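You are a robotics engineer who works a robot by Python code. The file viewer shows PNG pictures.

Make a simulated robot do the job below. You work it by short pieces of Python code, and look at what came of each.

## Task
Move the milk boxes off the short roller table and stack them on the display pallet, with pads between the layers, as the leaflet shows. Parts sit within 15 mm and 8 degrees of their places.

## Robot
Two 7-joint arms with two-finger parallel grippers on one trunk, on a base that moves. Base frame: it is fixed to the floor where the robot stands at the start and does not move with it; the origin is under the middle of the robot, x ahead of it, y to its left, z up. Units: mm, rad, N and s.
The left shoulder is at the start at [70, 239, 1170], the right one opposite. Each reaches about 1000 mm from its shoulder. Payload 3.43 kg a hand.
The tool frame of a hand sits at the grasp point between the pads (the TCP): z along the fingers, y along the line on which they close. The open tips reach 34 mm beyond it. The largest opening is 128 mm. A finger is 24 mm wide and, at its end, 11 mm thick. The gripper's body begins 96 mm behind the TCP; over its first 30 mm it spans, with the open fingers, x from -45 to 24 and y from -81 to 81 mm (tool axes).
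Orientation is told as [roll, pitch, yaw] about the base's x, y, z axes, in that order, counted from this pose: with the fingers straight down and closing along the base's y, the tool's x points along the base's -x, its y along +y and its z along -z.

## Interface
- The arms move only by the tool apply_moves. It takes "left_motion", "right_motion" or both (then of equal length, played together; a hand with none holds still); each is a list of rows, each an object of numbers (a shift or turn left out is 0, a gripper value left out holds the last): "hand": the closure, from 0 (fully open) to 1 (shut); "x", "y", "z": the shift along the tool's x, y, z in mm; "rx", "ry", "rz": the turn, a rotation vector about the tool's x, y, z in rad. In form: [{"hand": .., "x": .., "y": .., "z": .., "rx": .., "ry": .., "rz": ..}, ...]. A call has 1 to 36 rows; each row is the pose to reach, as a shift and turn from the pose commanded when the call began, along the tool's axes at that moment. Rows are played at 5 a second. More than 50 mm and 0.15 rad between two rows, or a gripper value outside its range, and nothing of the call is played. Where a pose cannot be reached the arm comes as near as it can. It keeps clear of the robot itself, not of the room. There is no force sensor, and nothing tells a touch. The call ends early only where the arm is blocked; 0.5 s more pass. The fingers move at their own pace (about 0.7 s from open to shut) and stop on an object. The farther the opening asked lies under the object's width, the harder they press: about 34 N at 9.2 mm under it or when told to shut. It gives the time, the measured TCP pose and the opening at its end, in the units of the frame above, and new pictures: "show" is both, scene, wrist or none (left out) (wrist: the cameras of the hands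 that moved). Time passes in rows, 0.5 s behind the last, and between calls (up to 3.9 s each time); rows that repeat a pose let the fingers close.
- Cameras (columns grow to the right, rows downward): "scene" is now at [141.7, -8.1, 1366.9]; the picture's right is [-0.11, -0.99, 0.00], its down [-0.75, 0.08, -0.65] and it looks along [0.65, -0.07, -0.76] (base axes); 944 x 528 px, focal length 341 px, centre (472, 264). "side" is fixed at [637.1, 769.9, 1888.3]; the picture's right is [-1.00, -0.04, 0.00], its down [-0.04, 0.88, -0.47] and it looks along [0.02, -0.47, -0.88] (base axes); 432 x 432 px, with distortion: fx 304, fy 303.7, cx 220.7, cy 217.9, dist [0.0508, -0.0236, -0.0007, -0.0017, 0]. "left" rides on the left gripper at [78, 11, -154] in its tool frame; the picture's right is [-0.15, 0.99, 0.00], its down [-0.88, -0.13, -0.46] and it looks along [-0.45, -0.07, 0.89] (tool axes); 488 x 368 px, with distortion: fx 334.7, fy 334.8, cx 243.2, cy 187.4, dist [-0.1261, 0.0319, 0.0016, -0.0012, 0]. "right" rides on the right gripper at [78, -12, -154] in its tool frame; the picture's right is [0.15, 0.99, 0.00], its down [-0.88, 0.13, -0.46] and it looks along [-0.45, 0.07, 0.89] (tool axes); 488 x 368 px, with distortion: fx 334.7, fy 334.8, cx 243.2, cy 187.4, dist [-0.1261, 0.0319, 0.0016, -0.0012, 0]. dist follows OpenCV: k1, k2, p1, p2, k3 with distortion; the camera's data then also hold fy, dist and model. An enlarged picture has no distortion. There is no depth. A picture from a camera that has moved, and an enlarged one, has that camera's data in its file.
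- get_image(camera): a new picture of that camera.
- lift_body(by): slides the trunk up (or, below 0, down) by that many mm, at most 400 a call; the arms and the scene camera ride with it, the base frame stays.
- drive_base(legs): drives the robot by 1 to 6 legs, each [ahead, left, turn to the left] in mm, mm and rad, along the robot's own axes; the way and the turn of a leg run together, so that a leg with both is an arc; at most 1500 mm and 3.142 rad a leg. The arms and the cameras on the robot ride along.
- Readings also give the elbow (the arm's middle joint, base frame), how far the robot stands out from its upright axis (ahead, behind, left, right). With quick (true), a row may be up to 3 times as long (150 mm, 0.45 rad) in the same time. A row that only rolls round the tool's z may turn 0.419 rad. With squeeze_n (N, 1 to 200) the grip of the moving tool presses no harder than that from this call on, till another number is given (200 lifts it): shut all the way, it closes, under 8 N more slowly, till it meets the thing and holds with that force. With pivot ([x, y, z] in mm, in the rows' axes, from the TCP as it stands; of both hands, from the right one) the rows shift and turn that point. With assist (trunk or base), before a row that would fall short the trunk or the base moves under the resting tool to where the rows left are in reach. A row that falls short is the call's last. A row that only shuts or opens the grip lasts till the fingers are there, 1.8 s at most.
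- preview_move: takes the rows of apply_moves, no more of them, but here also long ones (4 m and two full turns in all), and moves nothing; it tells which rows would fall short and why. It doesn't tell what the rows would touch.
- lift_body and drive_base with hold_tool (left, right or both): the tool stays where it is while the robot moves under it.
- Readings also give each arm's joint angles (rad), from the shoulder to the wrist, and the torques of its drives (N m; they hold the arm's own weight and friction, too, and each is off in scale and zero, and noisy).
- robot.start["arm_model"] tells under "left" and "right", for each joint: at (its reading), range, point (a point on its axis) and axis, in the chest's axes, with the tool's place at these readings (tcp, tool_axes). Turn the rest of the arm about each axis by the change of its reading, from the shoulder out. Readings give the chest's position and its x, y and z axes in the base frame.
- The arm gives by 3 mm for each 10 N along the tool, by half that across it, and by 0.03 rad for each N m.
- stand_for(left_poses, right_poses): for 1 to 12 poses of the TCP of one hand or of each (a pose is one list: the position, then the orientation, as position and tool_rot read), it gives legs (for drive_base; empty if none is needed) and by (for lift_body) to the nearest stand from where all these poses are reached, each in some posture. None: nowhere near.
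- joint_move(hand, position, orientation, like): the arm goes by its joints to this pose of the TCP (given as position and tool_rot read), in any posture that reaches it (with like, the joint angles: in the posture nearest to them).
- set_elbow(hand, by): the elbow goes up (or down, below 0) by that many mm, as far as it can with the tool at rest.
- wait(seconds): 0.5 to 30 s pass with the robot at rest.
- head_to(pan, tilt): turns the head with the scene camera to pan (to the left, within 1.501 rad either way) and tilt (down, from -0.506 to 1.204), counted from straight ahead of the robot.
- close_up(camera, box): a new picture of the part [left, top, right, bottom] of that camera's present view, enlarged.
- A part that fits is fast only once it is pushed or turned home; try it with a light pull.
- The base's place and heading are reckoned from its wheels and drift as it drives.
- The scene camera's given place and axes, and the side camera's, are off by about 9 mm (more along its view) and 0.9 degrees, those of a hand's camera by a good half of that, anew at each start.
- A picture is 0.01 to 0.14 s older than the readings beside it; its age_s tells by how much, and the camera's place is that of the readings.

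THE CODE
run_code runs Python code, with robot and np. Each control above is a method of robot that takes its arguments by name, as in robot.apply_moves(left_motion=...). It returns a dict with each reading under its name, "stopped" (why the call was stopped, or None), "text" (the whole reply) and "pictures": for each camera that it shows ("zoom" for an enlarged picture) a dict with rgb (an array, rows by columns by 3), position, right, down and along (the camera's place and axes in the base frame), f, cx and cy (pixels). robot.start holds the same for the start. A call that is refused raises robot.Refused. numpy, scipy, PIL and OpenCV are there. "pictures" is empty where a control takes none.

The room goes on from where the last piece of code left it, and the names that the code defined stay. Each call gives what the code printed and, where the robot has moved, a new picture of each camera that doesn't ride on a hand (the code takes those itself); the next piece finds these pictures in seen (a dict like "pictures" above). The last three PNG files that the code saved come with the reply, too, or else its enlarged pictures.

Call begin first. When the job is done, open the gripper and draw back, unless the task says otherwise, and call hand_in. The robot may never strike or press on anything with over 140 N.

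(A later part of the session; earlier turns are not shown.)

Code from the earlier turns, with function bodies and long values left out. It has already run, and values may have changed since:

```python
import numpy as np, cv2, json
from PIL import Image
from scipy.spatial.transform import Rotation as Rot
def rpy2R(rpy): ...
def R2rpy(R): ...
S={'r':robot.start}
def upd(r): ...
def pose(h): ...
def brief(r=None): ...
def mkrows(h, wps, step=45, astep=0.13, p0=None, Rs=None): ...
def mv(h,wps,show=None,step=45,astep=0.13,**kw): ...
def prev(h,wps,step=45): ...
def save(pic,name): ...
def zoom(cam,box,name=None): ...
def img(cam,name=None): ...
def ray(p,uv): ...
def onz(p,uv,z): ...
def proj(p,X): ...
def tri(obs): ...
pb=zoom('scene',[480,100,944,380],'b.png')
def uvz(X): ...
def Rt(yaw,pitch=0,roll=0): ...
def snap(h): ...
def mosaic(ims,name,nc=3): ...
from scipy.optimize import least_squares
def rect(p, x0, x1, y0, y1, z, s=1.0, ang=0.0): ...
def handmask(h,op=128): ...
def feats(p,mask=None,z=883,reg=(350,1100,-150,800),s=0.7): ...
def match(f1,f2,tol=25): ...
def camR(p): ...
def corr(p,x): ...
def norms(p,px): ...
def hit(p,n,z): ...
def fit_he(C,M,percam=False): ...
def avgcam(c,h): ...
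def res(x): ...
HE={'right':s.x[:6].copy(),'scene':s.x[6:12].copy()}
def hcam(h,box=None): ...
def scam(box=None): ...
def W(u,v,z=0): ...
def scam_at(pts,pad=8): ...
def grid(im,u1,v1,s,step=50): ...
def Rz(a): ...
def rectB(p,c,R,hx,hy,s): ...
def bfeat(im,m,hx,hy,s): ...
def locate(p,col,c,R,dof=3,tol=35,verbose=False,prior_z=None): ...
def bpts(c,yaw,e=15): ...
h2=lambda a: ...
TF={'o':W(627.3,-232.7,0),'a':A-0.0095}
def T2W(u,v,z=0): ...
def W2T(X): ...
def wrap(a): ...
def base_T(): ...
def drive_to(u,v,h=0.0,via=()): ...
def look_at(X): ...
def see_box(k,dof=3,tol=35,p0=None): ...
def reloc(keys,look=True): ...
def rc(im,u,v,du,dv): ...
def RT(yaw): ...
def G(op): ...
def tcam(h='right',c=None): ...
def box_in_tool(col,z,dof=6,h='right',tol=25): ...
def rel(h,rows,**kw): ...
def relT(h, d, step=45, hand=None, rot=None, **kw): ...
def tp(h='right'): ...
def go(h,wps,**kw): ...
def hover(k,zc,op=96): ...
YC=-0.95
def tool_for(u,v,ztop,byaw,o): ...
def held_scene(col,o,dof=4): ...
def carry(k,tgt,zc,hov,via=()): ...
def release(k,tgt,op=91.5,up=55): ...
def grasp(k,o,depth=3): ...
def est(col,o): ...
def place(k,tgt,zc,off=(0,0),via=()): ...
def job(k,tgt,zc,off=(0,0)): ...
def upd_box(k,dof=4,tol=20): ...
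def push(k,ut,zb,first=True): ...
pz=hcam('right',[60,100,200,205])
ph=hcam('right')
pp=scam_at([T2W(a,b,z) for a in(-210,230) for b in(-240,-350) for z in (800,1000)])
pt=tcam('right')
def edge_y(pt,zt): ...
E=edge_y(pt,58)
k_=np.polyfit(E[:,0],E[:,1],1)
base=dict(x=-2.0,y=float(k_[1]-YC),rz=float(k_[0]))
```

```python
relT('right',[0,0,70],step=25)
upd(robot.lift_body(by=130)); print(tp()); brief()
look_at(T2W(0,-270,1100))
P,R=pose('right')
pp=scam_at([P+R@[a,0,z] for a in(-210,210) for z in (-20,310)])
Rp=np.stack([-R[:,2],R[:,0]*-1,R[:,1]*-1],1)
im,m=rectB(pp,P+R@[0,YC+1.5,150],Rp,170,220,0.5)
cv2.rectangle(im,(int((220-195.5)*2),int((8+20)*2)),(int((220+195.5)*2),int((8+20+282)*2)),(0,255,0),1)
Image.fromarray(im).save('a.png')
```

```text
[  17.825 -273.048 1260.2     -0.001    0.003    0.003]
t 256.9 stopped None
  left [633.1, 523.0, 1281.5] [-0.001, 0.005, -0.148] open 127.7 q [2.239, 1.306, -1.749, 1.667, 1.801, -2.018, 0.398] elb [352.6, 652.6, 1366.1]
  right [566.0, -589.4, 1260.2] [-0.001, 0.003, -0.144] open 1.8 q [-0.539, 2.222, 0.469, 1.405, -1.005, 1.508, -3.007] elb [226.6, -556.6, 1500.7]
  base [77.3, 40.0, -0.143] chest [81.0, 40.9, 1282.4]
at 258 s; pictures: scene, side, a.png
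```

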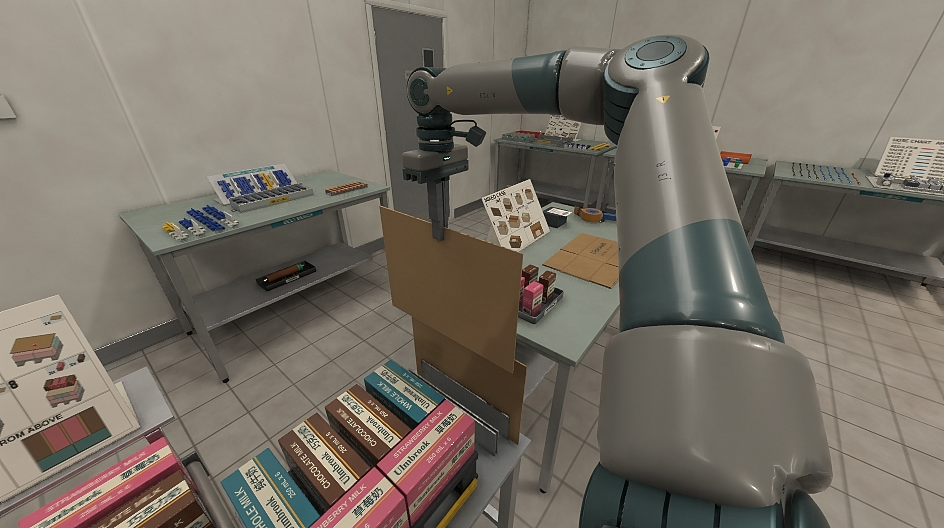

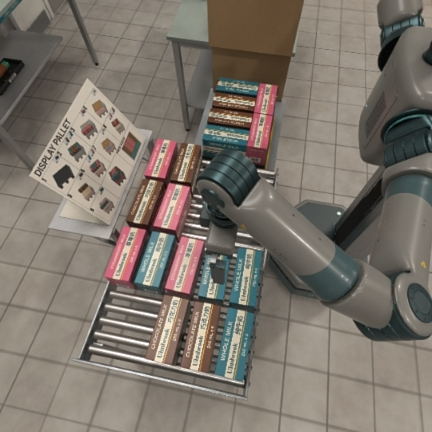

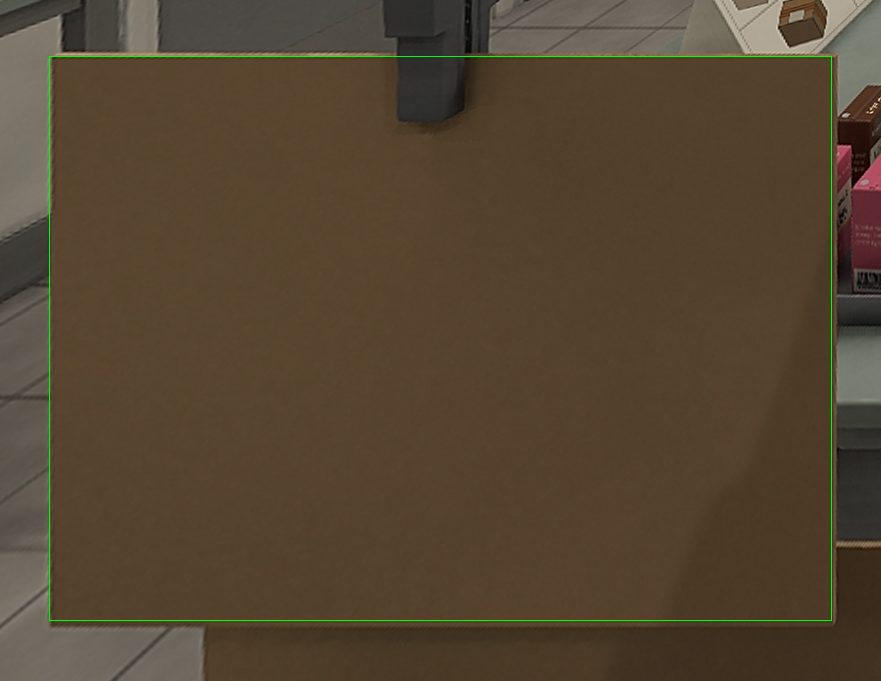

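```python
go('right',[(T2W(-60,-100,1260),RT(-0.8)),(T2W(-60,0,1260),RT(-np.pi/2))]); brief()
drive_to(-820,280,0.0); print(tp())
def RH(th): return Rz(TF['a'])@Rot.from_euler('y',-th).as_matrix()@Rt(-np.pi/2)
print(RH(np.pi/2))
print(prev('right',[(T2W(-185,0,1100),RH(np.pi/2))]))
print(prev('right',[(T2W(-185,0,1100),RH(np.pi/2)),(T2W(-185,0,875),None)]))
```

```text
t 261.3 stopped None
  left [631.9, 523.2, 1282.0] [-0.001, 0.003, -0.148] open 127.7 q [2.238, 1.307, -1.749, 1.667, 1.799, -2.014, 0.396] elb [352.3, 654.3, 1363.9]
  right [529.2, -306.2, 1261.6] [0.005, 0.001, -1.714] open 1.8 q [-0.51, 2.405, 0.724, 1.997, -0.908, 1.314, -0.73] elb [250.9, -500.7, 1562.0]
  base [77.3, 40.0, -0.143] chest [80.5, 42.1, 1284.6]
base now [-822.6    280.175   -0.011]
[-326.079    0.269 1262.       0.001    0.004   -1.574]
[[ 0.147  0.     0.989]
 [ 0.989  0.    -0.147]
 [-0.     1.    -0.   ]]
right hand would fall short: row 10, 11, 12, 13 (row 10: joint 1, 4, 5 at its end (1 is at the shoulder); short by 12.0 mm and 0.087 rad; another posture of the arm reaches the last pose; with assist the robot looks for a place from which the rows are in reach)
right hand would fall short: row 10, 11, 12, 13, 14, 15, 16, 17, 18 (row 10: joint 1, 4, 5 at its end (1 is at the shoulder); short by 12.0 mm and 0.087 rad; another posture of the arm reaches the last pose; with assist the robot looks for a place from which the rows are in reach)
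at 264 s; pictures: scene, side
```

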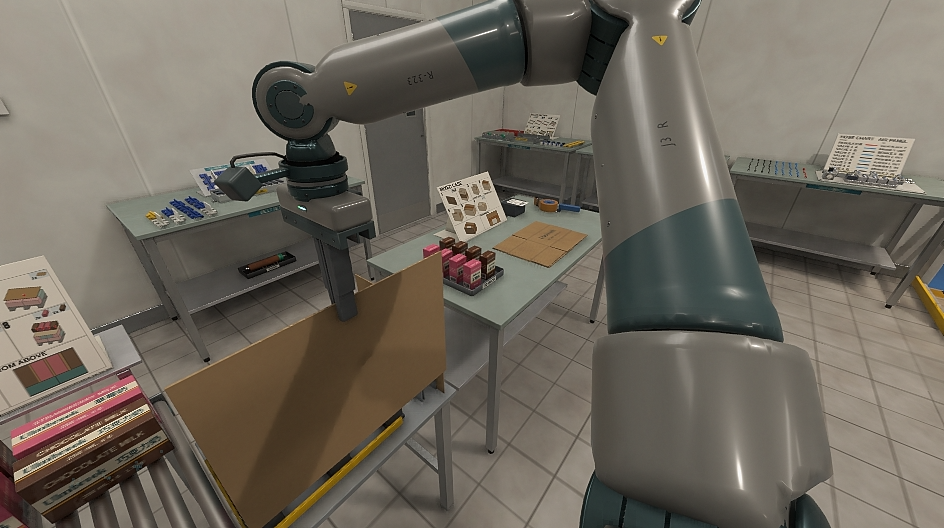

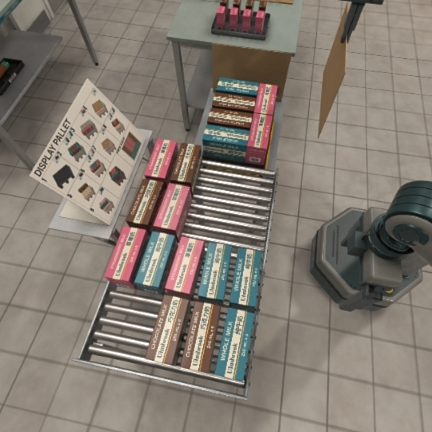

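```python
AM=robot.start['arm_model']
def fk(h,q,full=False):
    m=AM[h]; R=np.eye(3); t=np.zeros(3); pts=[]
    for i in range(7):
        a=np.array(m['axis'][i]); a=a/np.linalg.norm(a); p=np.array(m['point'][i])
        pts.append(R@p+t)
        Ri=Rot.from_rotvec(a*(q[i]-m['at'][i])).as_matrix()
        t=R@(p-Ri@p)+t; R=R@Ri
    P=R@np.array(m['tcp'])+t; Rr=R@np.array(m['tool_axes']).T
    return (P,Rr,np.array(pts)) if full else (P,Rr)
def chest():
    return np.array(S['r']['chest position']),np.array(S['r']['chest axes']).T
def fkw(h,q):
    c,Rc=chest(); P,R,pts=fk(h,q,True); return c+Rc@P,Rc@R,pts@Rc.T+c
def ik(h,P,R,q0,w=0.02,ch=None):
    c,Rc=ch or chest(); Pl=Rc.T@(P-c); Rl=Rc.T@R; lim=np.array(AM[h]['range']); q0=np.clip(q0,lim[:,0]+.03,lim[:,1]-.03)
    def rs(q):
        p,r=fk(h,q); return np.r_[(p-Pl)/100,Rot.from_matrix(r@Rl.T).as_rotvec()*2,w*(q-q0)]
    s=least_squares(rs,q0,bounds=(lim[:,0]+.02,lim[:,1]-.02))
    return s.x,np.linalg.norm(s.fun[:6])*100
qc=np.array(S['r']['right_joint angles']); print(W2T(fkw('right',qc)[0]),tp())
P,R=pose('right')
for like in ([1.9,0.9,-1.6,2.0,-1.3,1.8,-0.7],[2.4,1.1,-2.0,2.0,-1.0,1.5,-0.7],[1.0,0.9,-0.8,2.0,-1.6,1.9,-0.7]):
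    q,e=ik('right',P,R,np.array(like)); print(q,e,'elbow',W2T(fkw('right',q)[2][3]))
    for t in np.linspace(0,1,7):
        p_,r_,pts=fkw('right',qc+(q-qc)*t)
        cs=np.array([W2T(p_+r_@[a,0,z]) for a in(-196,196) for z in (7,293)])
        print('   ',W2T(p_),'pad min',cs.min(0),'max',cs.max(0))
for z in (1100,875):
  for like in ([0.6,0.9,-0.8,2.0,-1.6,1.0,-0.7],[0.2,0.5,-0.5,2.0,-1.5,0.5,-0.7],[0.2,0.5,-0.5,2.0,-2.5,0.5,0.7]):
    q,e=ik('right',T2W(-185,0,z),RH(np.pi/2),np.array(like)); print(z,q,round(e,1),'elbow',W2T(fkw('right',q)[2][3]))
```

```text
[-331.921   -1.661 1262.127] [-326.079    0.269 1262.       0.001    0.004   -1.574]
[ 2.013  0.909 -1.544  1.975 -1.164  1.798 -0.457] 0.006210511090804781 elbow [-497.387 -278.349 1408.211]
    [-331.921   -1.661 1262.127] pad min [-332.624 -197.61   967.849] max [-329.491  196.233 1256.404]
    [-374.897 -146.753 1295.645] pad min [-441.067 -329.423  985.296] max [-274.757   55.756 1308.574]
    [-416.759 -213.27  1262.113] pad min [-513.074 -372.416  925.673] max [-272.051   15.732 1310.832]
    [-412.097 -197.834 1209.871] pad min [-506.411 -345.096  863.048] max [-277.075   72.283 1286.039]
    [-375.668 -128.266 1189.492] pad min [-444.948 -285.199  842.636] max [-295.753  170.575 1272.239]
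    [-342.583  -48.846 1210.85 ] pad min [-386.68  -229.224  871.289] max [-312.68   232.796 1268.365]
    [-326.102    0.287 1262.006] pad min [-326.68  -195.683  968.211] max [-325.223  197.455 1255.792]
[ 2.371  0.858 -2.037  1.975 -1.046  1.541 -0.586] 0.005362451929974888 elbow [-537.139 -265.128 1490.504]
    [-331.921   -1.661 1262.127] pad min [-332.624 -197.61   967.849] max [-329.491  196.233 1256.404]
    [-376.998 -155.275 1292.69 ] pad min [-447.163 -334.909  975.202] max [-266.025   55.449 1314.587]
    [-413.393 -212.025 1247.913] pad min [-508.845 -363.027  902.399] max [-256.964   35.285 1315.916]
    [-395.059 -171.612 1194.543] pad min [-480.08  -308.602  844.382] max [-261.084  123.582 1294.548]
    [-356.218  -80.527 1184.483] pad min [-409.479 -229.862  835.323] max [-295.451  241.577 1288.494]
    [-334.09    -5.963 1210.126] pad min [-367.813 -183.714  865.631] max [-320.312  288.176 1278.828]
    [-326.106    0.287 1262.007] pad min [-326.686 -195.683  968.209] max [-325.223  197.459 1255.796]
[ 1.757  0.876 -1.193  1.975 -1.231  1.987 -0.379] 0.03681313726533037 elbow [-467.933 -270.29  1350.676]
    [-331.921   -1.661 1262.127] pad min [-332.624 -197.61   967.849] max [-329.491  196.233 1256.404]
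    [-374.116 -140.975 1295.47 ] pad min [-437.232 -325.244  988.246] max [-282.014   59.099 1304.505]
    [-417.565 -210.202 1266.795] pad min [-512.349 -373.659  936.147] max [-283.91    11.665 1305.752]
    [-419.725 -205.641 1216.478] pad min [-516.539 -358.419  874.445] max [-292.086   52.454 1279.291]
    [-386.793 -147.463 1191.545] pad min [-462.323 -308.622  848.803] max [-305.959  137.786 1261.196]
    [-348.887  -68.549 1209.303] pad min [-401.407 -250.508  874.144] max [-312.094  203.745 1258.809]
    [-326.102    0.288 1261.992] pad min [-326.677 -195.68   968.171] max [-325.198  197.494 1255.803]
1100 [ 0.182 -0.175  0.266  2.291 -2.842  0.927 -1.974] 0.2 elbow [-648.009  106.75   873.088]
1100 [ 0.182 -0.175  0.266  2.291 -2.842  0.927 -1.975] 0.2 elbow [-648.003  106.901  873.114]
1100 [ 0.181 -0.173  0.265  2.29  -2.842  0.927 -1.973] 0.3 elbow [-648.189  106.123  872.942]
875 [-0.081  0.06   0.045  1.805 -2.842  0.16  -1.803] 0.1 elbow [-758.336   14.341  855.001]
875 [-0.081  0.06   0.045  1.805 -2.842  0.16  -1.803] 0.1 elbow [-758.34    14.382  854.998]
875 [-0.081  0.06   0.045  1.805 -2.842  0.16  -1.803] 0.1 elbow [-758.346   14.237  855.008]
at 264 s; pictures: none, as the robot has not moved
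```

```python
def chest_at(u,v,h,z): return T2W(u,v,z)+Rz(TF['a']+h)@[5,0,0],Rz(TF['a']+h)
lim=np.array(AM['right']['range'])
for (bu,bv,bh,bz) in [(-820,280,0,1284),(-820,450,0,1284),(-760,450,0,1284),(-760,520,0,1284),(-760,450,0,1400)]:
    ch=chest_at(bu,bv,bh,bz); print('stand',bu,bv,bh,bz)
    for z in (1050,875):
        for like in ([0.6,0.9,-1.0,2.0,-1.2,-0.8,-0.7],[0.5,0.8,-0.8,1.9,-0.5,-0.8,-1.2]):
            q,e=ik('right',T2W(-185,0,z),RH(np.pi/2),np.array(like),ch=ch)
            print('  ',z,q,round(e,1),'elbow',W2T(ch[0]+ch[1]@fk('right',q,True)[2][3]))
```

```text
stand -820 280 0 1284
   1050 [ 0.932  1.005 -1.551  2.223 -0.65  -1.279 -2.941] 0.1 elbow [-542.679 -304.715 1132.015]
   1050 [ 0.857  1.002 -1.456  2.223 -0.65  -1.249 -2.982] 0.1 elbow [-552.023 -304.115 1118.799]
   875 [ 0.598  0.844 -1.463  1.817 -1.007 -1.157 -2.689] 0.1 elbow [-572.268 -258.919 1031.365]
   875 [ 0.483  0.829 -1.297  1.817 -1.038 -1.074 -2.746] 0.0 elbow [-595.938 -254.973 1011.956]
stand -820 450 0 1284
   1050 [ 0.733  1.33  -1.317  2.065 -0.809 -0.871 -2.621] 0.1 elbow [-654.989 -199.223 1191.184]
   1050 [ 0.544  1.312 -1.091  2.065 -0.794 -0.827 -2.678] 0.1 elbow [-665.734 -197.431 1174.497]
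   875 [ 0.494  1.084 -1.316  1.671 -1.204 -0.921 -2.315] 0.1 elbow [-633.917 -154.493 1087.505]
   875 [ 0.392  1.068 -1.167  1.672 -1.231 -0.861 -2.344] 0.0 elbow [-648.477 -151.412 1074.229]
stand -760 450 0 1284
   1050 [ 0.559  1.425 -1.249  2.198 -0.89  -0.956 -2.583] 0.1 elbow [-631.803 -209.999 1210.745]
   1050 [ 0.378  1.412 -1.046  2.198 -0.883 -0.928 -2.613] 0.0 elbow [-639.396 -209.226 1201.328]
   875 [ 0.38   1.157 -1.306  1.795 -1.242 -1.017 -2.326] 0.1 elbow [-606.87  -170.055 1100.598]
   875 [ 0.268  1.14  -1.153  1.795 -1.266 -0.96  -2.349] 0.0 elbow [-622.101 -167.407 1089.232]
stand -760 520 0 1284
   1050 [ 0.473  1.521 -1.178  2.071 -1.031 -0.851 -2.334] 0.1 elbow [-655.581 -147.116 1244.153]
   1050 [ 0.312  1.517 -1.009  2.071 -1.03  -0.841 -2.342] 0.0 elbow [-657.985 -147.022 1241.273]
   875 [ 0.347  1.224 -1.263  1.677 -1.35  -0.956 -2.114] 0.0 elbow [-620.869 -112.97  1123.285]
   875 [ 0.254  1.212 -1.138  1.678 -1.373 -0.915 -2.126] 0.0 elbow [-631.381 -111.292 1115.234]
stand -760 450 0 1400
   1050 [ 0.442  1.254 -1.312  1.951 -1.134 -1.008 -2.415] 0.1 elbow [-612.12  -187.894 1256.238]
   1050 [ 0.292  1.236 -1.121  1.951 -1.146 -0.951 -2.447] 0.0 elbow [-627.478 -185.612 1243.077]
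   875 [ 0.288  0.938 -1.271  1.416 -1.464 -1.018 -2.107] 0.0 elbow [-600.694 -117.557 1136.243]
   875 [ 0.285  0.938 -1.265  1.416 -1.466 -1.015 -2.107] 0.0 elbow [-601.417 -117.413 1135.822]
at 264 s; pictures: none, as the robot has not moved
```

```python
drive_to(-830,460,0.0)
P,R=pose('right'); r=S['r']
q,e=ik('right',P,R,np.array([1.9,0.9,-1.5,2.0,-1.2,1.8,-0.5]))
r=upd(robot.joint_move(hand='right',position=list(r['right_position']),orientation=list(r['right_tool_rot']),like=[float(x) for x in q])); brief(); print(tp())
print(prev('right',[(T2W(-185,0,1100),RH(np.pi/2)),(T2W(-185,0,875),None)]))
print(prev('right',[(T2W(-280,0,1260),None),(T2W(-185,0,1100),RH(np.pi/2)),(T2W(-185,0,875),None)]))
```

```text
base now [-832.564  460.565    0.004]
Traceback (most recent call last):
  File "code39", line 5, in <module>
    r=upd(robot.joint_move(hand='right',position=list(r['right_position']),orientation=list(r['right_tool_rot']),like=[float(x) for x in q])); brief(); print(tp())
          ~~~~~~~~~~~~~~~~^^^^^^^^^^^^^^^^^^^^^^^^^^^^^^^^^^^^^^^^^^^^^^^^^^^^^^^^^^^^^^^^^^^^^^^^^^^^^^^^^^^^^^^^^^^^^^^^^^^^^^^^^^^^^^^^^^
Refused: it found no way there; nothing moved
at 267 s; pictures: scene, side
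```

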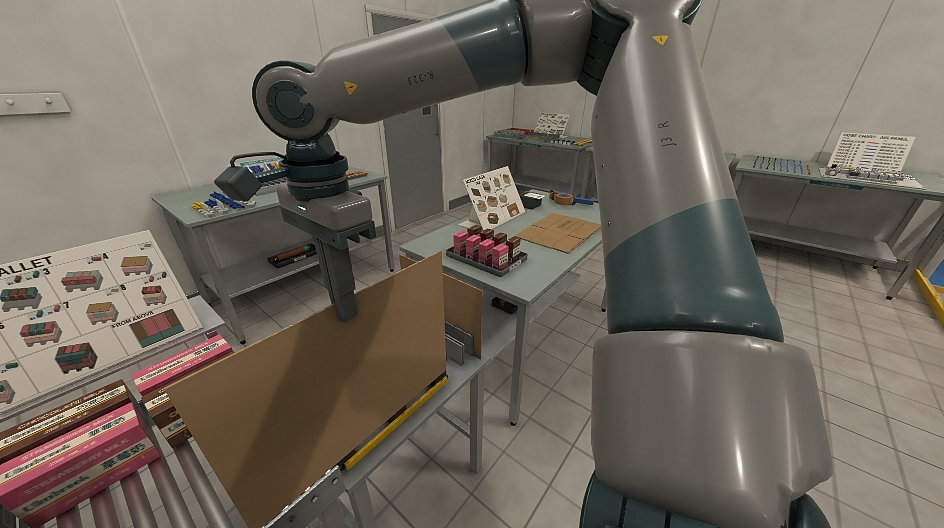

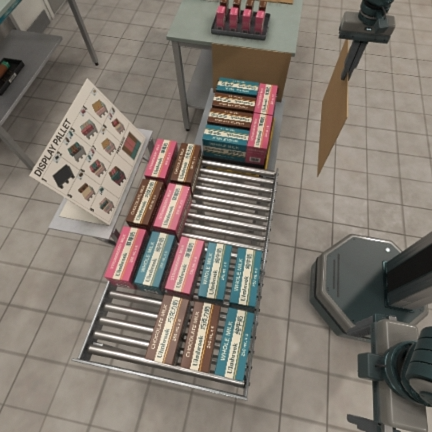

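```python
print(tp())
print(1,prev('right',[(T2W(-185,0,1100),RH(np.pi/2)),(T2W(-185,0,875),None)]))
print(2,prev('right',[(T2W(-330,0,1260),None),(T2W(-185,0,1100),RH(np.pi/2)),(T2W(-185,0,875),None)]))
print(3,prev('right',[(T2W(-330,-100,1260),None),(T2W(-260,-100,1180),RH(0.8)),(T2W(-185,0,1050),RH(np.pi/2)),(T2W(-185,0,875),None)]))
```

```text
[-333.421  187.517 1262.       0.002    0.003   -1.565]
1 right hand would fall short: row 10, 11, 12, 13, 14, 15, 16, 17, 18 (row 10: joint 1, 5 at its end (1 is at the shoulder); short by 9.0 mm and 0.052 rad; another posture of the arm reaches the last pose; with assist the robot looks for a place from which the rows are in reach)
2 right hand would fall short: row 15, 16, 17, 18, 19, 20, 21, 22, 23 (row 15: joint 5 at its end (1 is at the shoulder); short by 4.0 mm and 0.035 rad; another posture of the arm reaches the last pose; with assist the robot looks for a place from which the rows are in reach)
3 every row is in reach
at 267 s; pictures: scene, side
```

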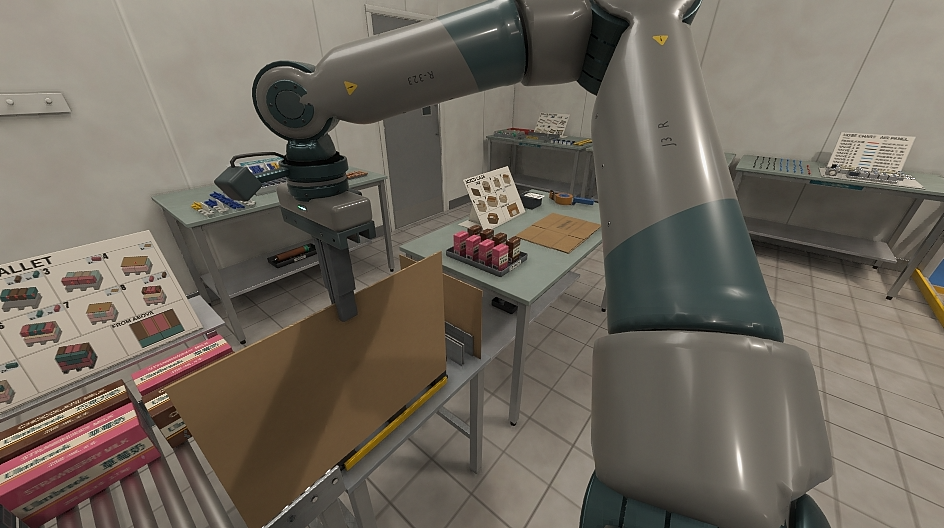

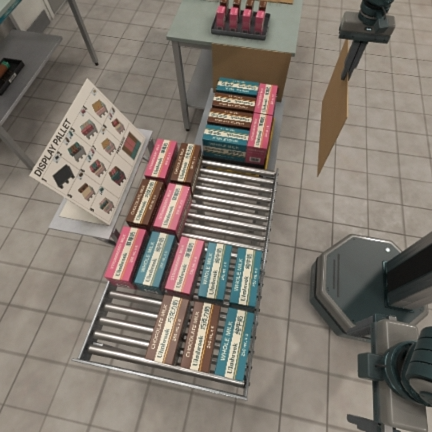

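```python
go('right',[(T2W(-330,-100,1260),None),(T2W(-260,-100,1180),RH(0.8)),(T2W(-185,0,1050),RH(np.pi/2))]); brief(); print(tp())
reloc([(3,0),(4,0),(3,1),(2,2),(0,2),(1,2)])
look_at(T2W(-50,0,950))
P,R=pose('right')
pp=scam_at([P+R@[a,0,z] for a in(-210,210) for z in (-60,310)]+[T2W(-150,0,800)]); save(pp,'a.png')
print(proj(pp,[P+R@[a,0.5,z] for a in(-195.3,196.7) for z in (7.5,293)]))
ph=hcam('right'); save(ph,'b.png')
```

```text
t 271.3 stopped None
  left [388.5, 747.8, 1281.8] [-0.002, 0.002, -0.145] open 127.7 q [2.238, 1.306, -1.749, 1.665, 1.799, -2.014, 0.396] elb [111.6, 871.6, 1368.4]
  right [405.1, -290.6, 1049.3] [1.569, -0.001, -1.723] open 1.8 q [-0.04, 0.634, 0.147, 2.023, -2.866, 0.438, -1.183] elb [-151.2, -241.9, 943.6]
  base [-167.6, 261.0, -0.143] chest [-162.8, 262.3, 1282.9]
[-185.158   -1.077 1049.3      1.569   -0.001   -1.576]
  reloc shift [-1.014 -0.862] turn -0.0024 res 1.11 6
[[769.54  177.336]
 [543.996  40.433]
 [285.565 372.363]
 [118.802 164.718]]
at 274 s; pictures: scene, side, a.png, b.png
```

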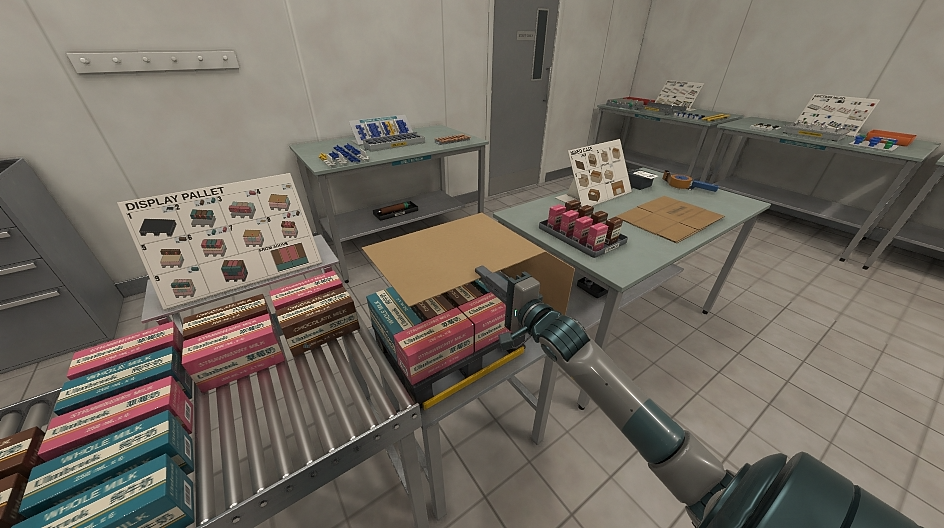

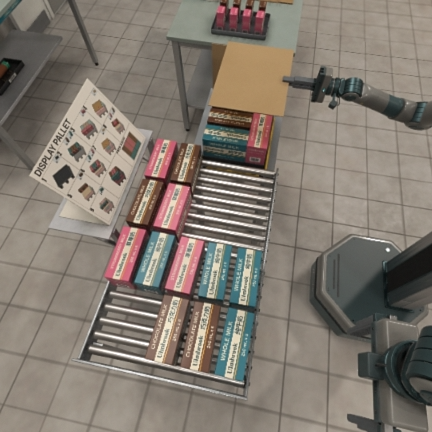

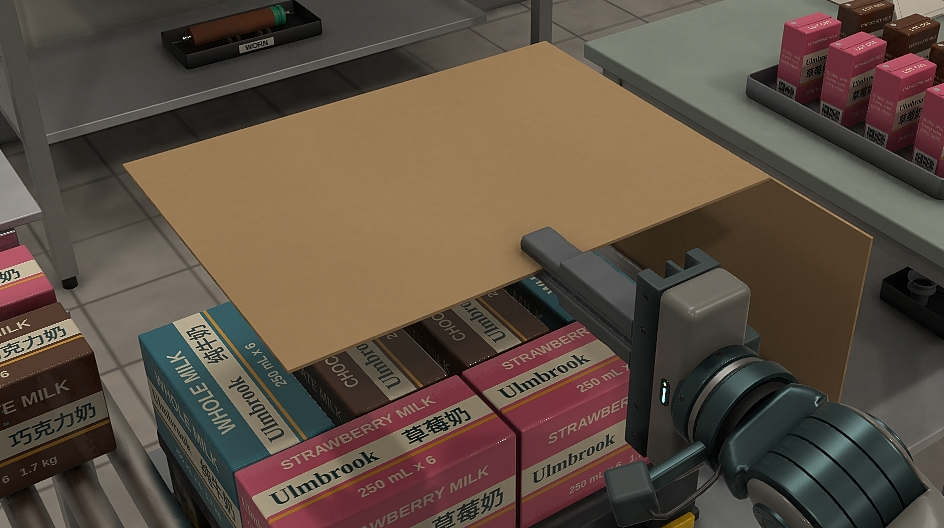

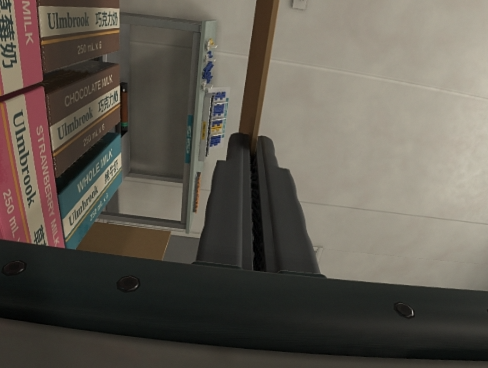

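```python
upd(robot.lift_body(by=-163)); print(tp()); brief()
look_at(T2W(-50,0,870))
def padview(z,name,u0=0.0):
    pp=scam_at([T2W(a,b,z) for a in(-200,160) for b in (-215,215)]+[T2W(-150,0,z-60)]); save(pp,name)
    im,m=rectB(pp,T2W(0,0,z),Rz(TF['a']),200,230,0.5)
    cv2.rectangle(im,(int((230-1-196)*2),int((200-u0+1-142.5)*2)),(int((230-1+196)*2),int((200-u0+1+142.5)*2)),(0,255,0),1)
    Image.fromarray(im).save('r_'+name); return pp
t=tp(); pp=padview(t[2]+0.5,'a.png',t[0]+151)
ph=hcam('right'); Image.fromarray(cv2.resize(ph['rgb'],None,fx=2,fy=2,interpolation=cv2.INTER_CUBIC)).save('b.png')
```

```text
[-183.103   -0.939  886.9      1.573    0.001   -1.573]
t 277.1 stopped None
  left [389.2, 746.9, 1119.8] [-0.002, 0.002, -0.145] open 127.7 q [2.241, 1.306, -1.759, 1.667, 1.799, -2.009, 0.394] elb [111.8, 874.9, 1206.4]
  right [406.2, -291.2, 886.9] [1.573, 0.001, -1.723] open 1.8 q [-0.042, 0.634, 0.141, 2.016, -2.878, 0.426, -1.173] elb [-151.9, -242.1, 778.6]
  base [-167.6, 261.0, -0.143] chest [-164.2, 263.9, 1123.6]
at 278 s; pictures: scene, side, a.png, r_a.png, b.png
```

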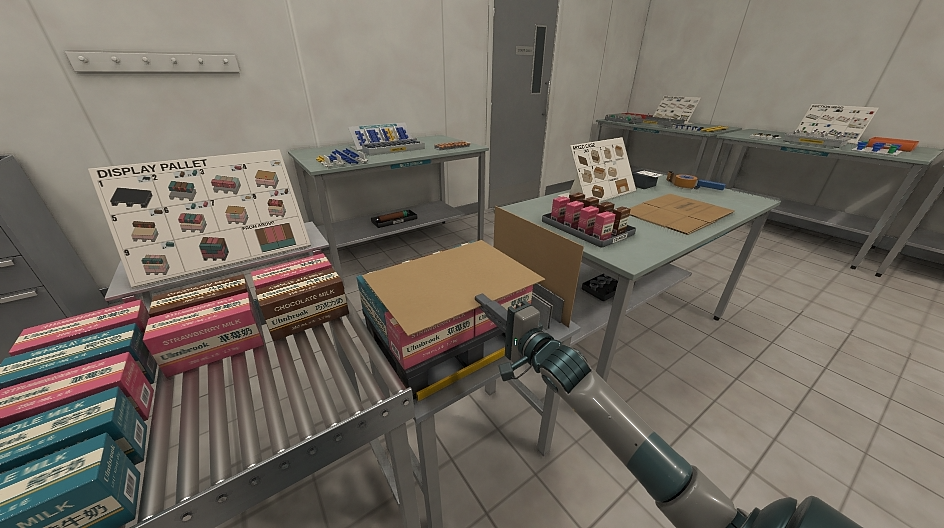

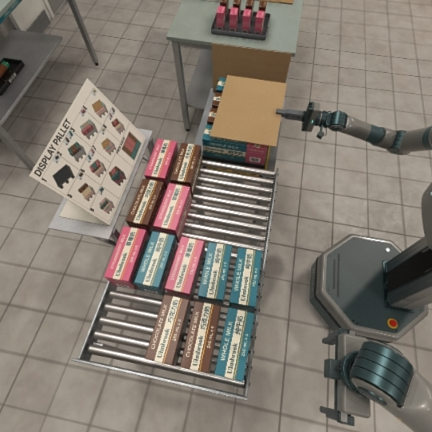

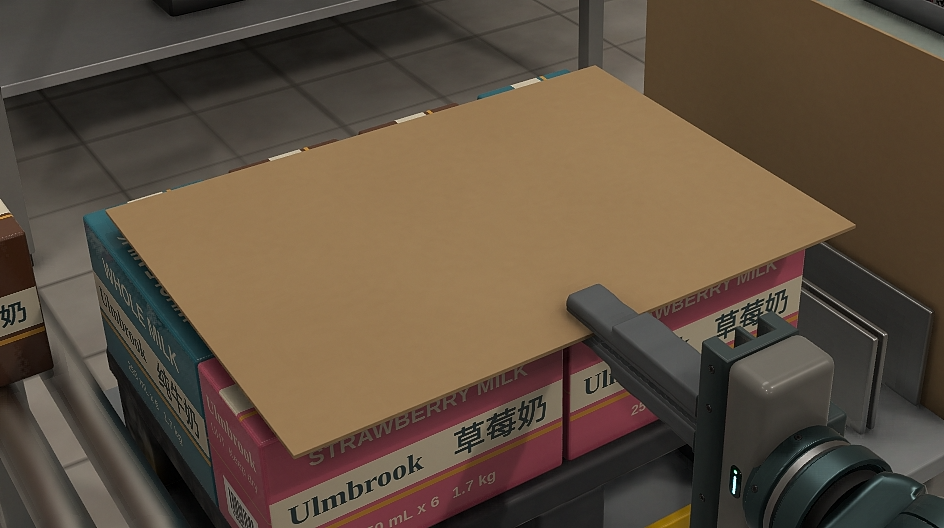

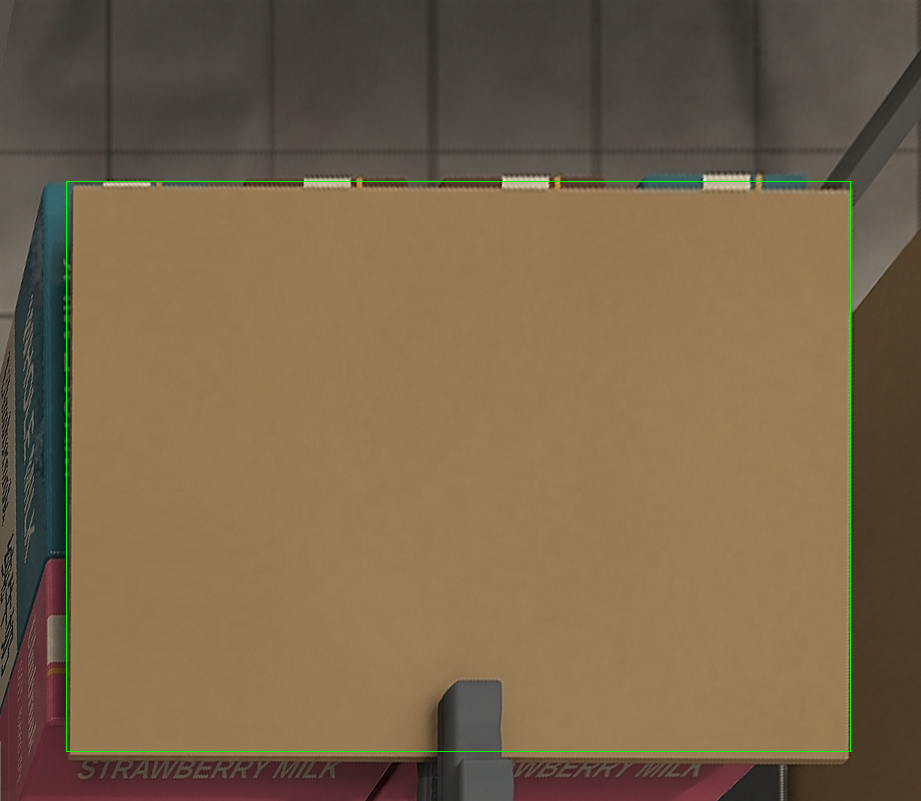

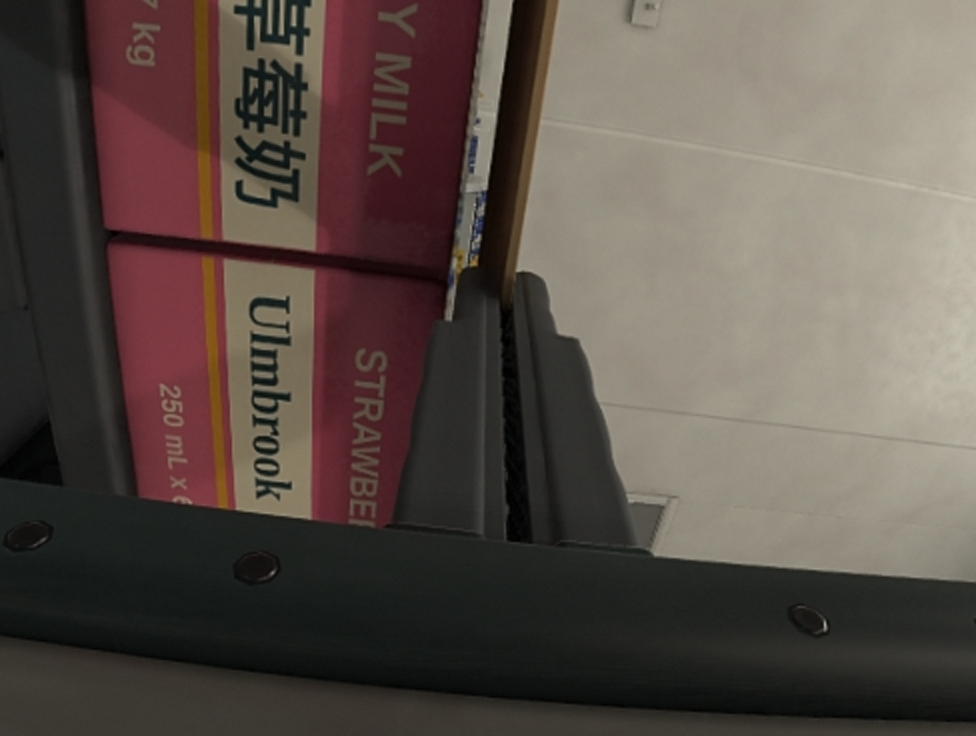

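```python
relT('right',[0,1.5,-7],rot=[0,0,0.005],step=4); print(tp())
relT('right',[0,0,873.7-tp()[2]],step=3); print(tp())
rel('right',[dict(hand=G(12)),dict(hand=G(40)),dict(hand=G(40))])
relT('right',[-60,0,0],step=20); print(tp()); brief()
pp=padview(873,'a.png',-32)
```

```text
[-183.519   -0.193  878.5      1.569   -0.      -1.566]
[-183.791    0.271  874.2      1.569   -0.      -1.566]
[-244.27     0.968  873.8      1.566   -0.002   -1.564]
t 282.0 stopped None
  left [389.7, 746.3, 1119.1] [-0.002, 0.002, -0.145] open 127.7 q [2.241, 1.304, -1.759, 1.663, 1.799, -2.009, 0.394] elb [111.4, 874.9, 1208.7]
  right [346.0, -280.2, 873.8] [1.566, -0.002, -1.714] open 39.6 q [-0.176, 0.49, 0.33, 2.135, -2.578, 0.469, -1.55] elb [-200.3, -188.2, 752.1]
  base [-167.6, 261.0, -0.143] chest [-163.4, 264.4, 1121.7]
at 282 s; pictures: scene, side, a.png, r_a.png
```

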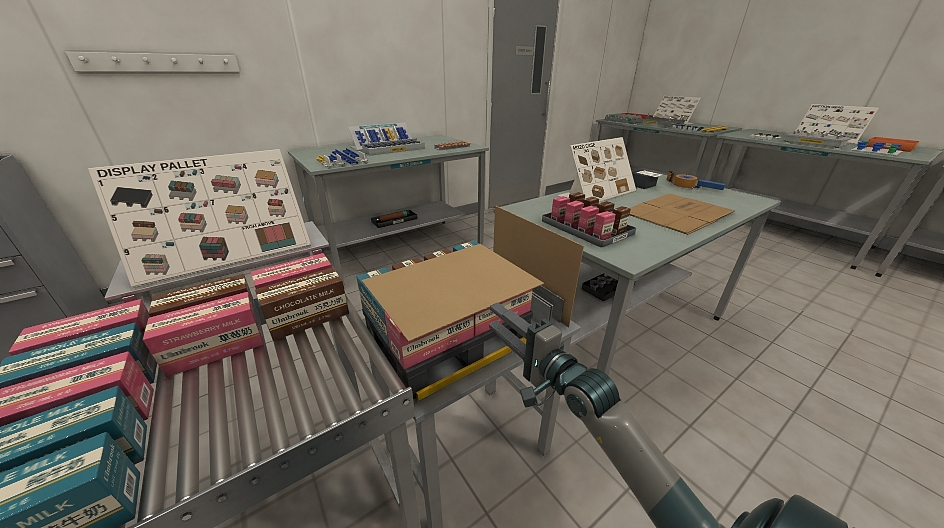

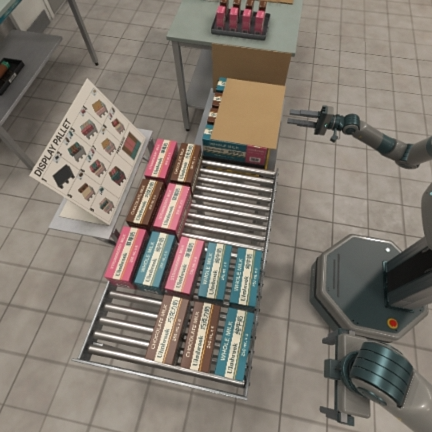

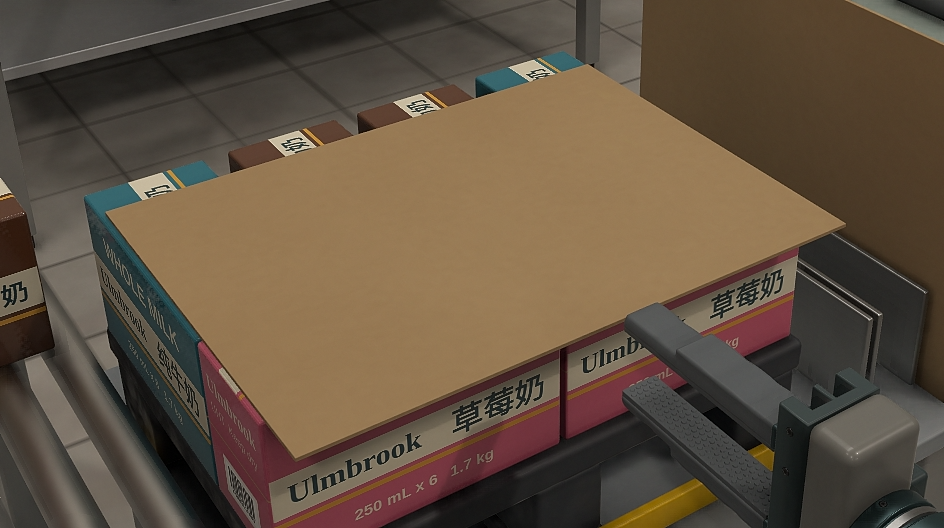

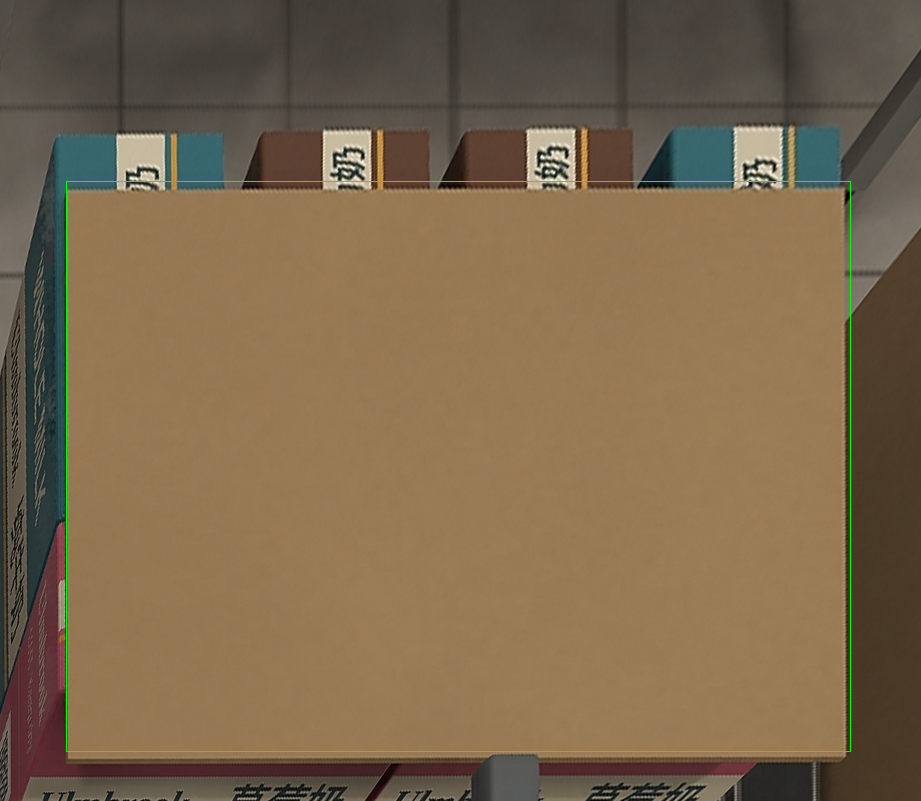

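```python
def RP(): return RH(np.pi/2)@Rz(np.pi/2)
go('right',[(T2W(-240,2,872),RP(),G(128))]); print(tp()); brief()
t=tp(); relT('right',[-216-t[0],2-t[1],872-t[2]],step=15); print(tp())
relT('right',[-182-tp()[0],0,0],step=5); print(tp())
pp=padview(873,'a.png',0)
ph=hcam('right'); Image.fromarray(cv2.resize(ph['rgb'],None,fx=2,fy=2,interpolation=cv2.INTER_CUBIC)).save('b.png')
```

```text
[-240.201    1.48   871.5     -2.743    1.567    0.401]
t 285.0 stopped None
  left [389.7, 746.7, 1118.9] [-0.002, 0.002, -0.145] open 127.7 q [2.241, 1.306, -1.758, 1.665, 1.799, -2.011, 0.394] elb [111.4, 874.9, 1208.7]
  right [350.1, -280.3, 871.5] [-2.743, 1.567, 0.251] open 127.9 q [0.037, 0.098, 0.628, 2.117, -2.22, 0.831, -0.648] elb [-97.3, -50.3, 700.2]
  base [-167.6, 261.0, -0.143] chest [-163.5, 263.3, 1120.7]
[-215.281    3.213  873.3      2.751    1.567   -0.385]
[-180.865    2.33   872.       2.707    1.567   -0.43 ]
at 288 s; pictures: scene, side, a.png, r_a.png, b.png
```

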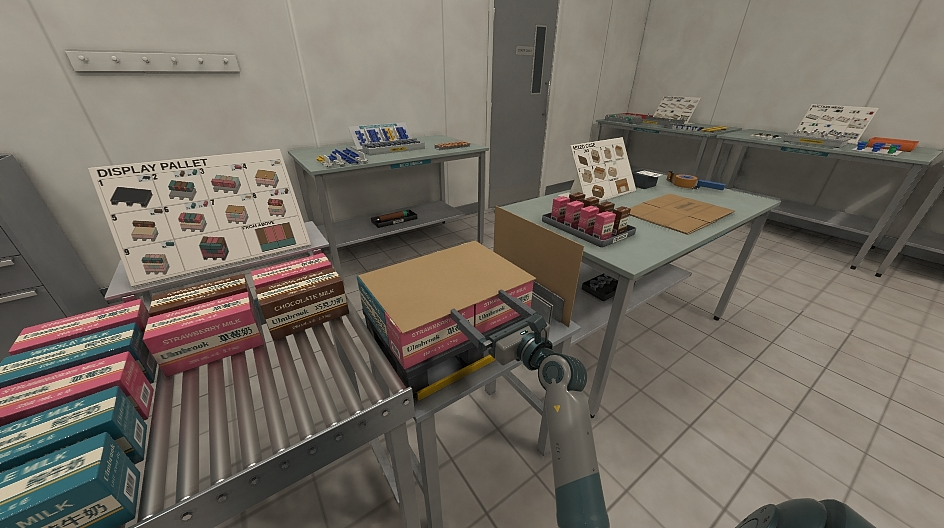

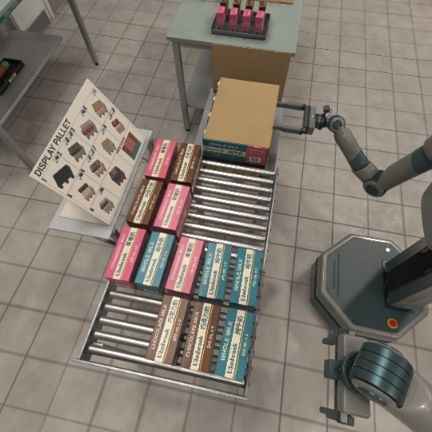

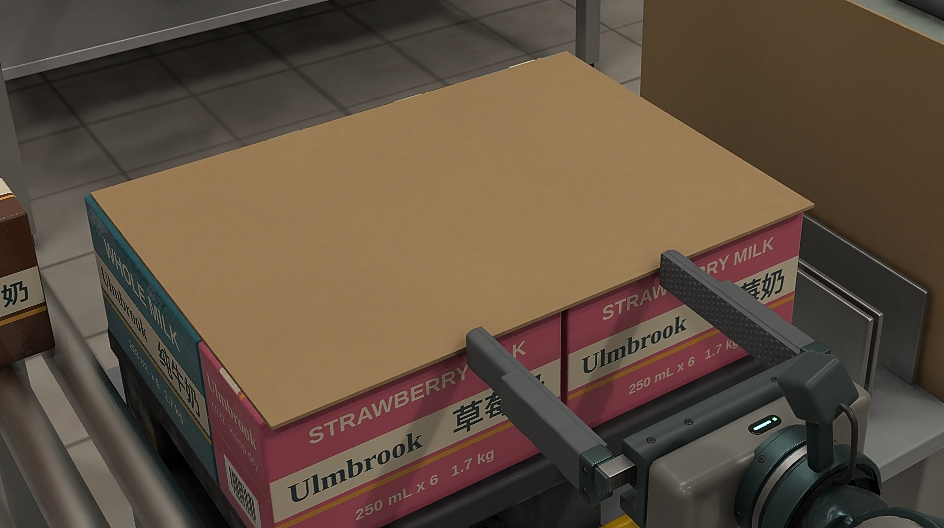

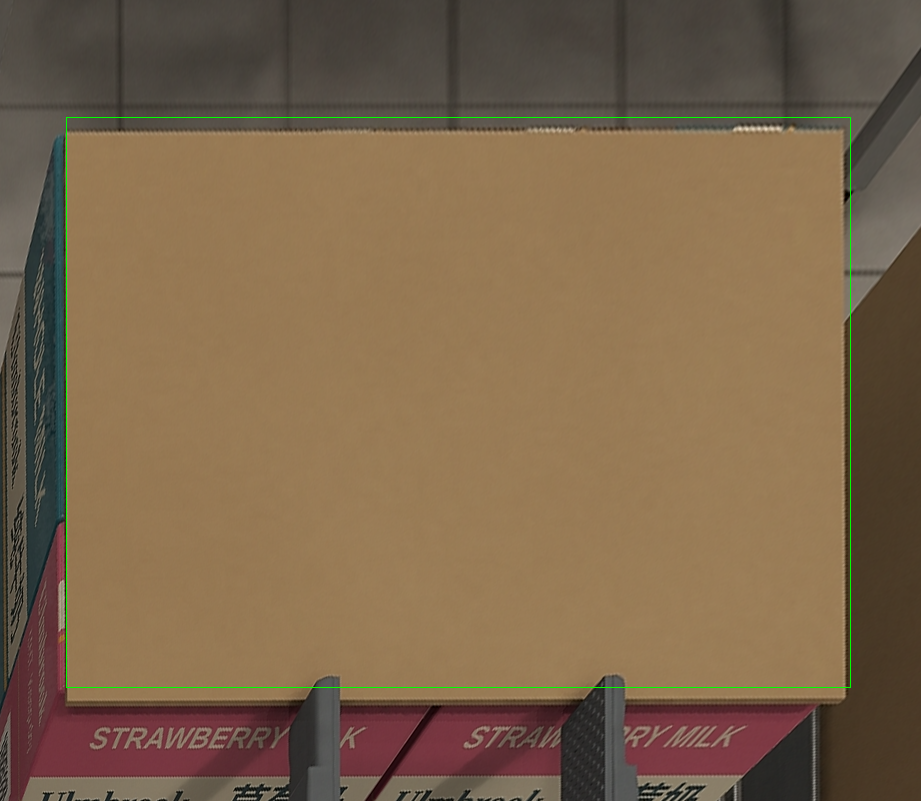

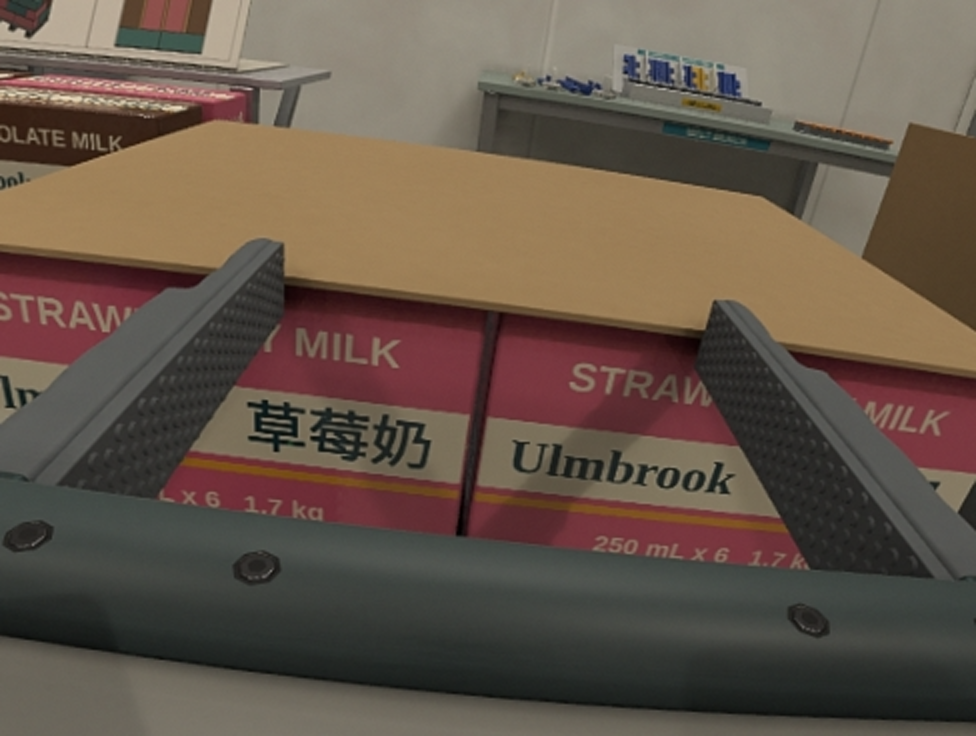

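```python
relT('right',[4,0,0],step=2); print(tp())
relT('right',[-60,0,0],step=20)
pp=padview(873,'a.png',0)
upd(robot.lift_body(by=170)); brief()
print(1,prev('right',[(T2W(-250,0,1050),RH(np.pi/2)),(T2W(-250,0,1100),RH(0))]))
print(2,prev('right',[(T2W(-250,0,1100),RT(0))]))
```

```text
[-178.956    2.416  872.7      2.774    1.567   -0.364]
t 292.4 stopped None
  left [388.5, 747.6, 1287.8] [-0.002, 0.003, -0.145] open 127.7 q [2.239, 1.304, -1.751, 1.663, 1.799, -2.018, 0.396] elb [108.5, 874.4, 1375.5]
  right [353.4, -277.8, 1042.1] [2.672, 1.57, -0.616] open 127.9 q [0.045, 0.091, 0.63, 2.128, -2.232, 0.846, -0.644] elb [-94.9, -49.7, 866.8]
  base [-167.6, 261.0, -0.143] chest [-161.8, 264.2, 1290.2]
1 every row is in reach
2 every row is in reach
at 292 s; pictures: scene, side, a.png, r_a.png
```

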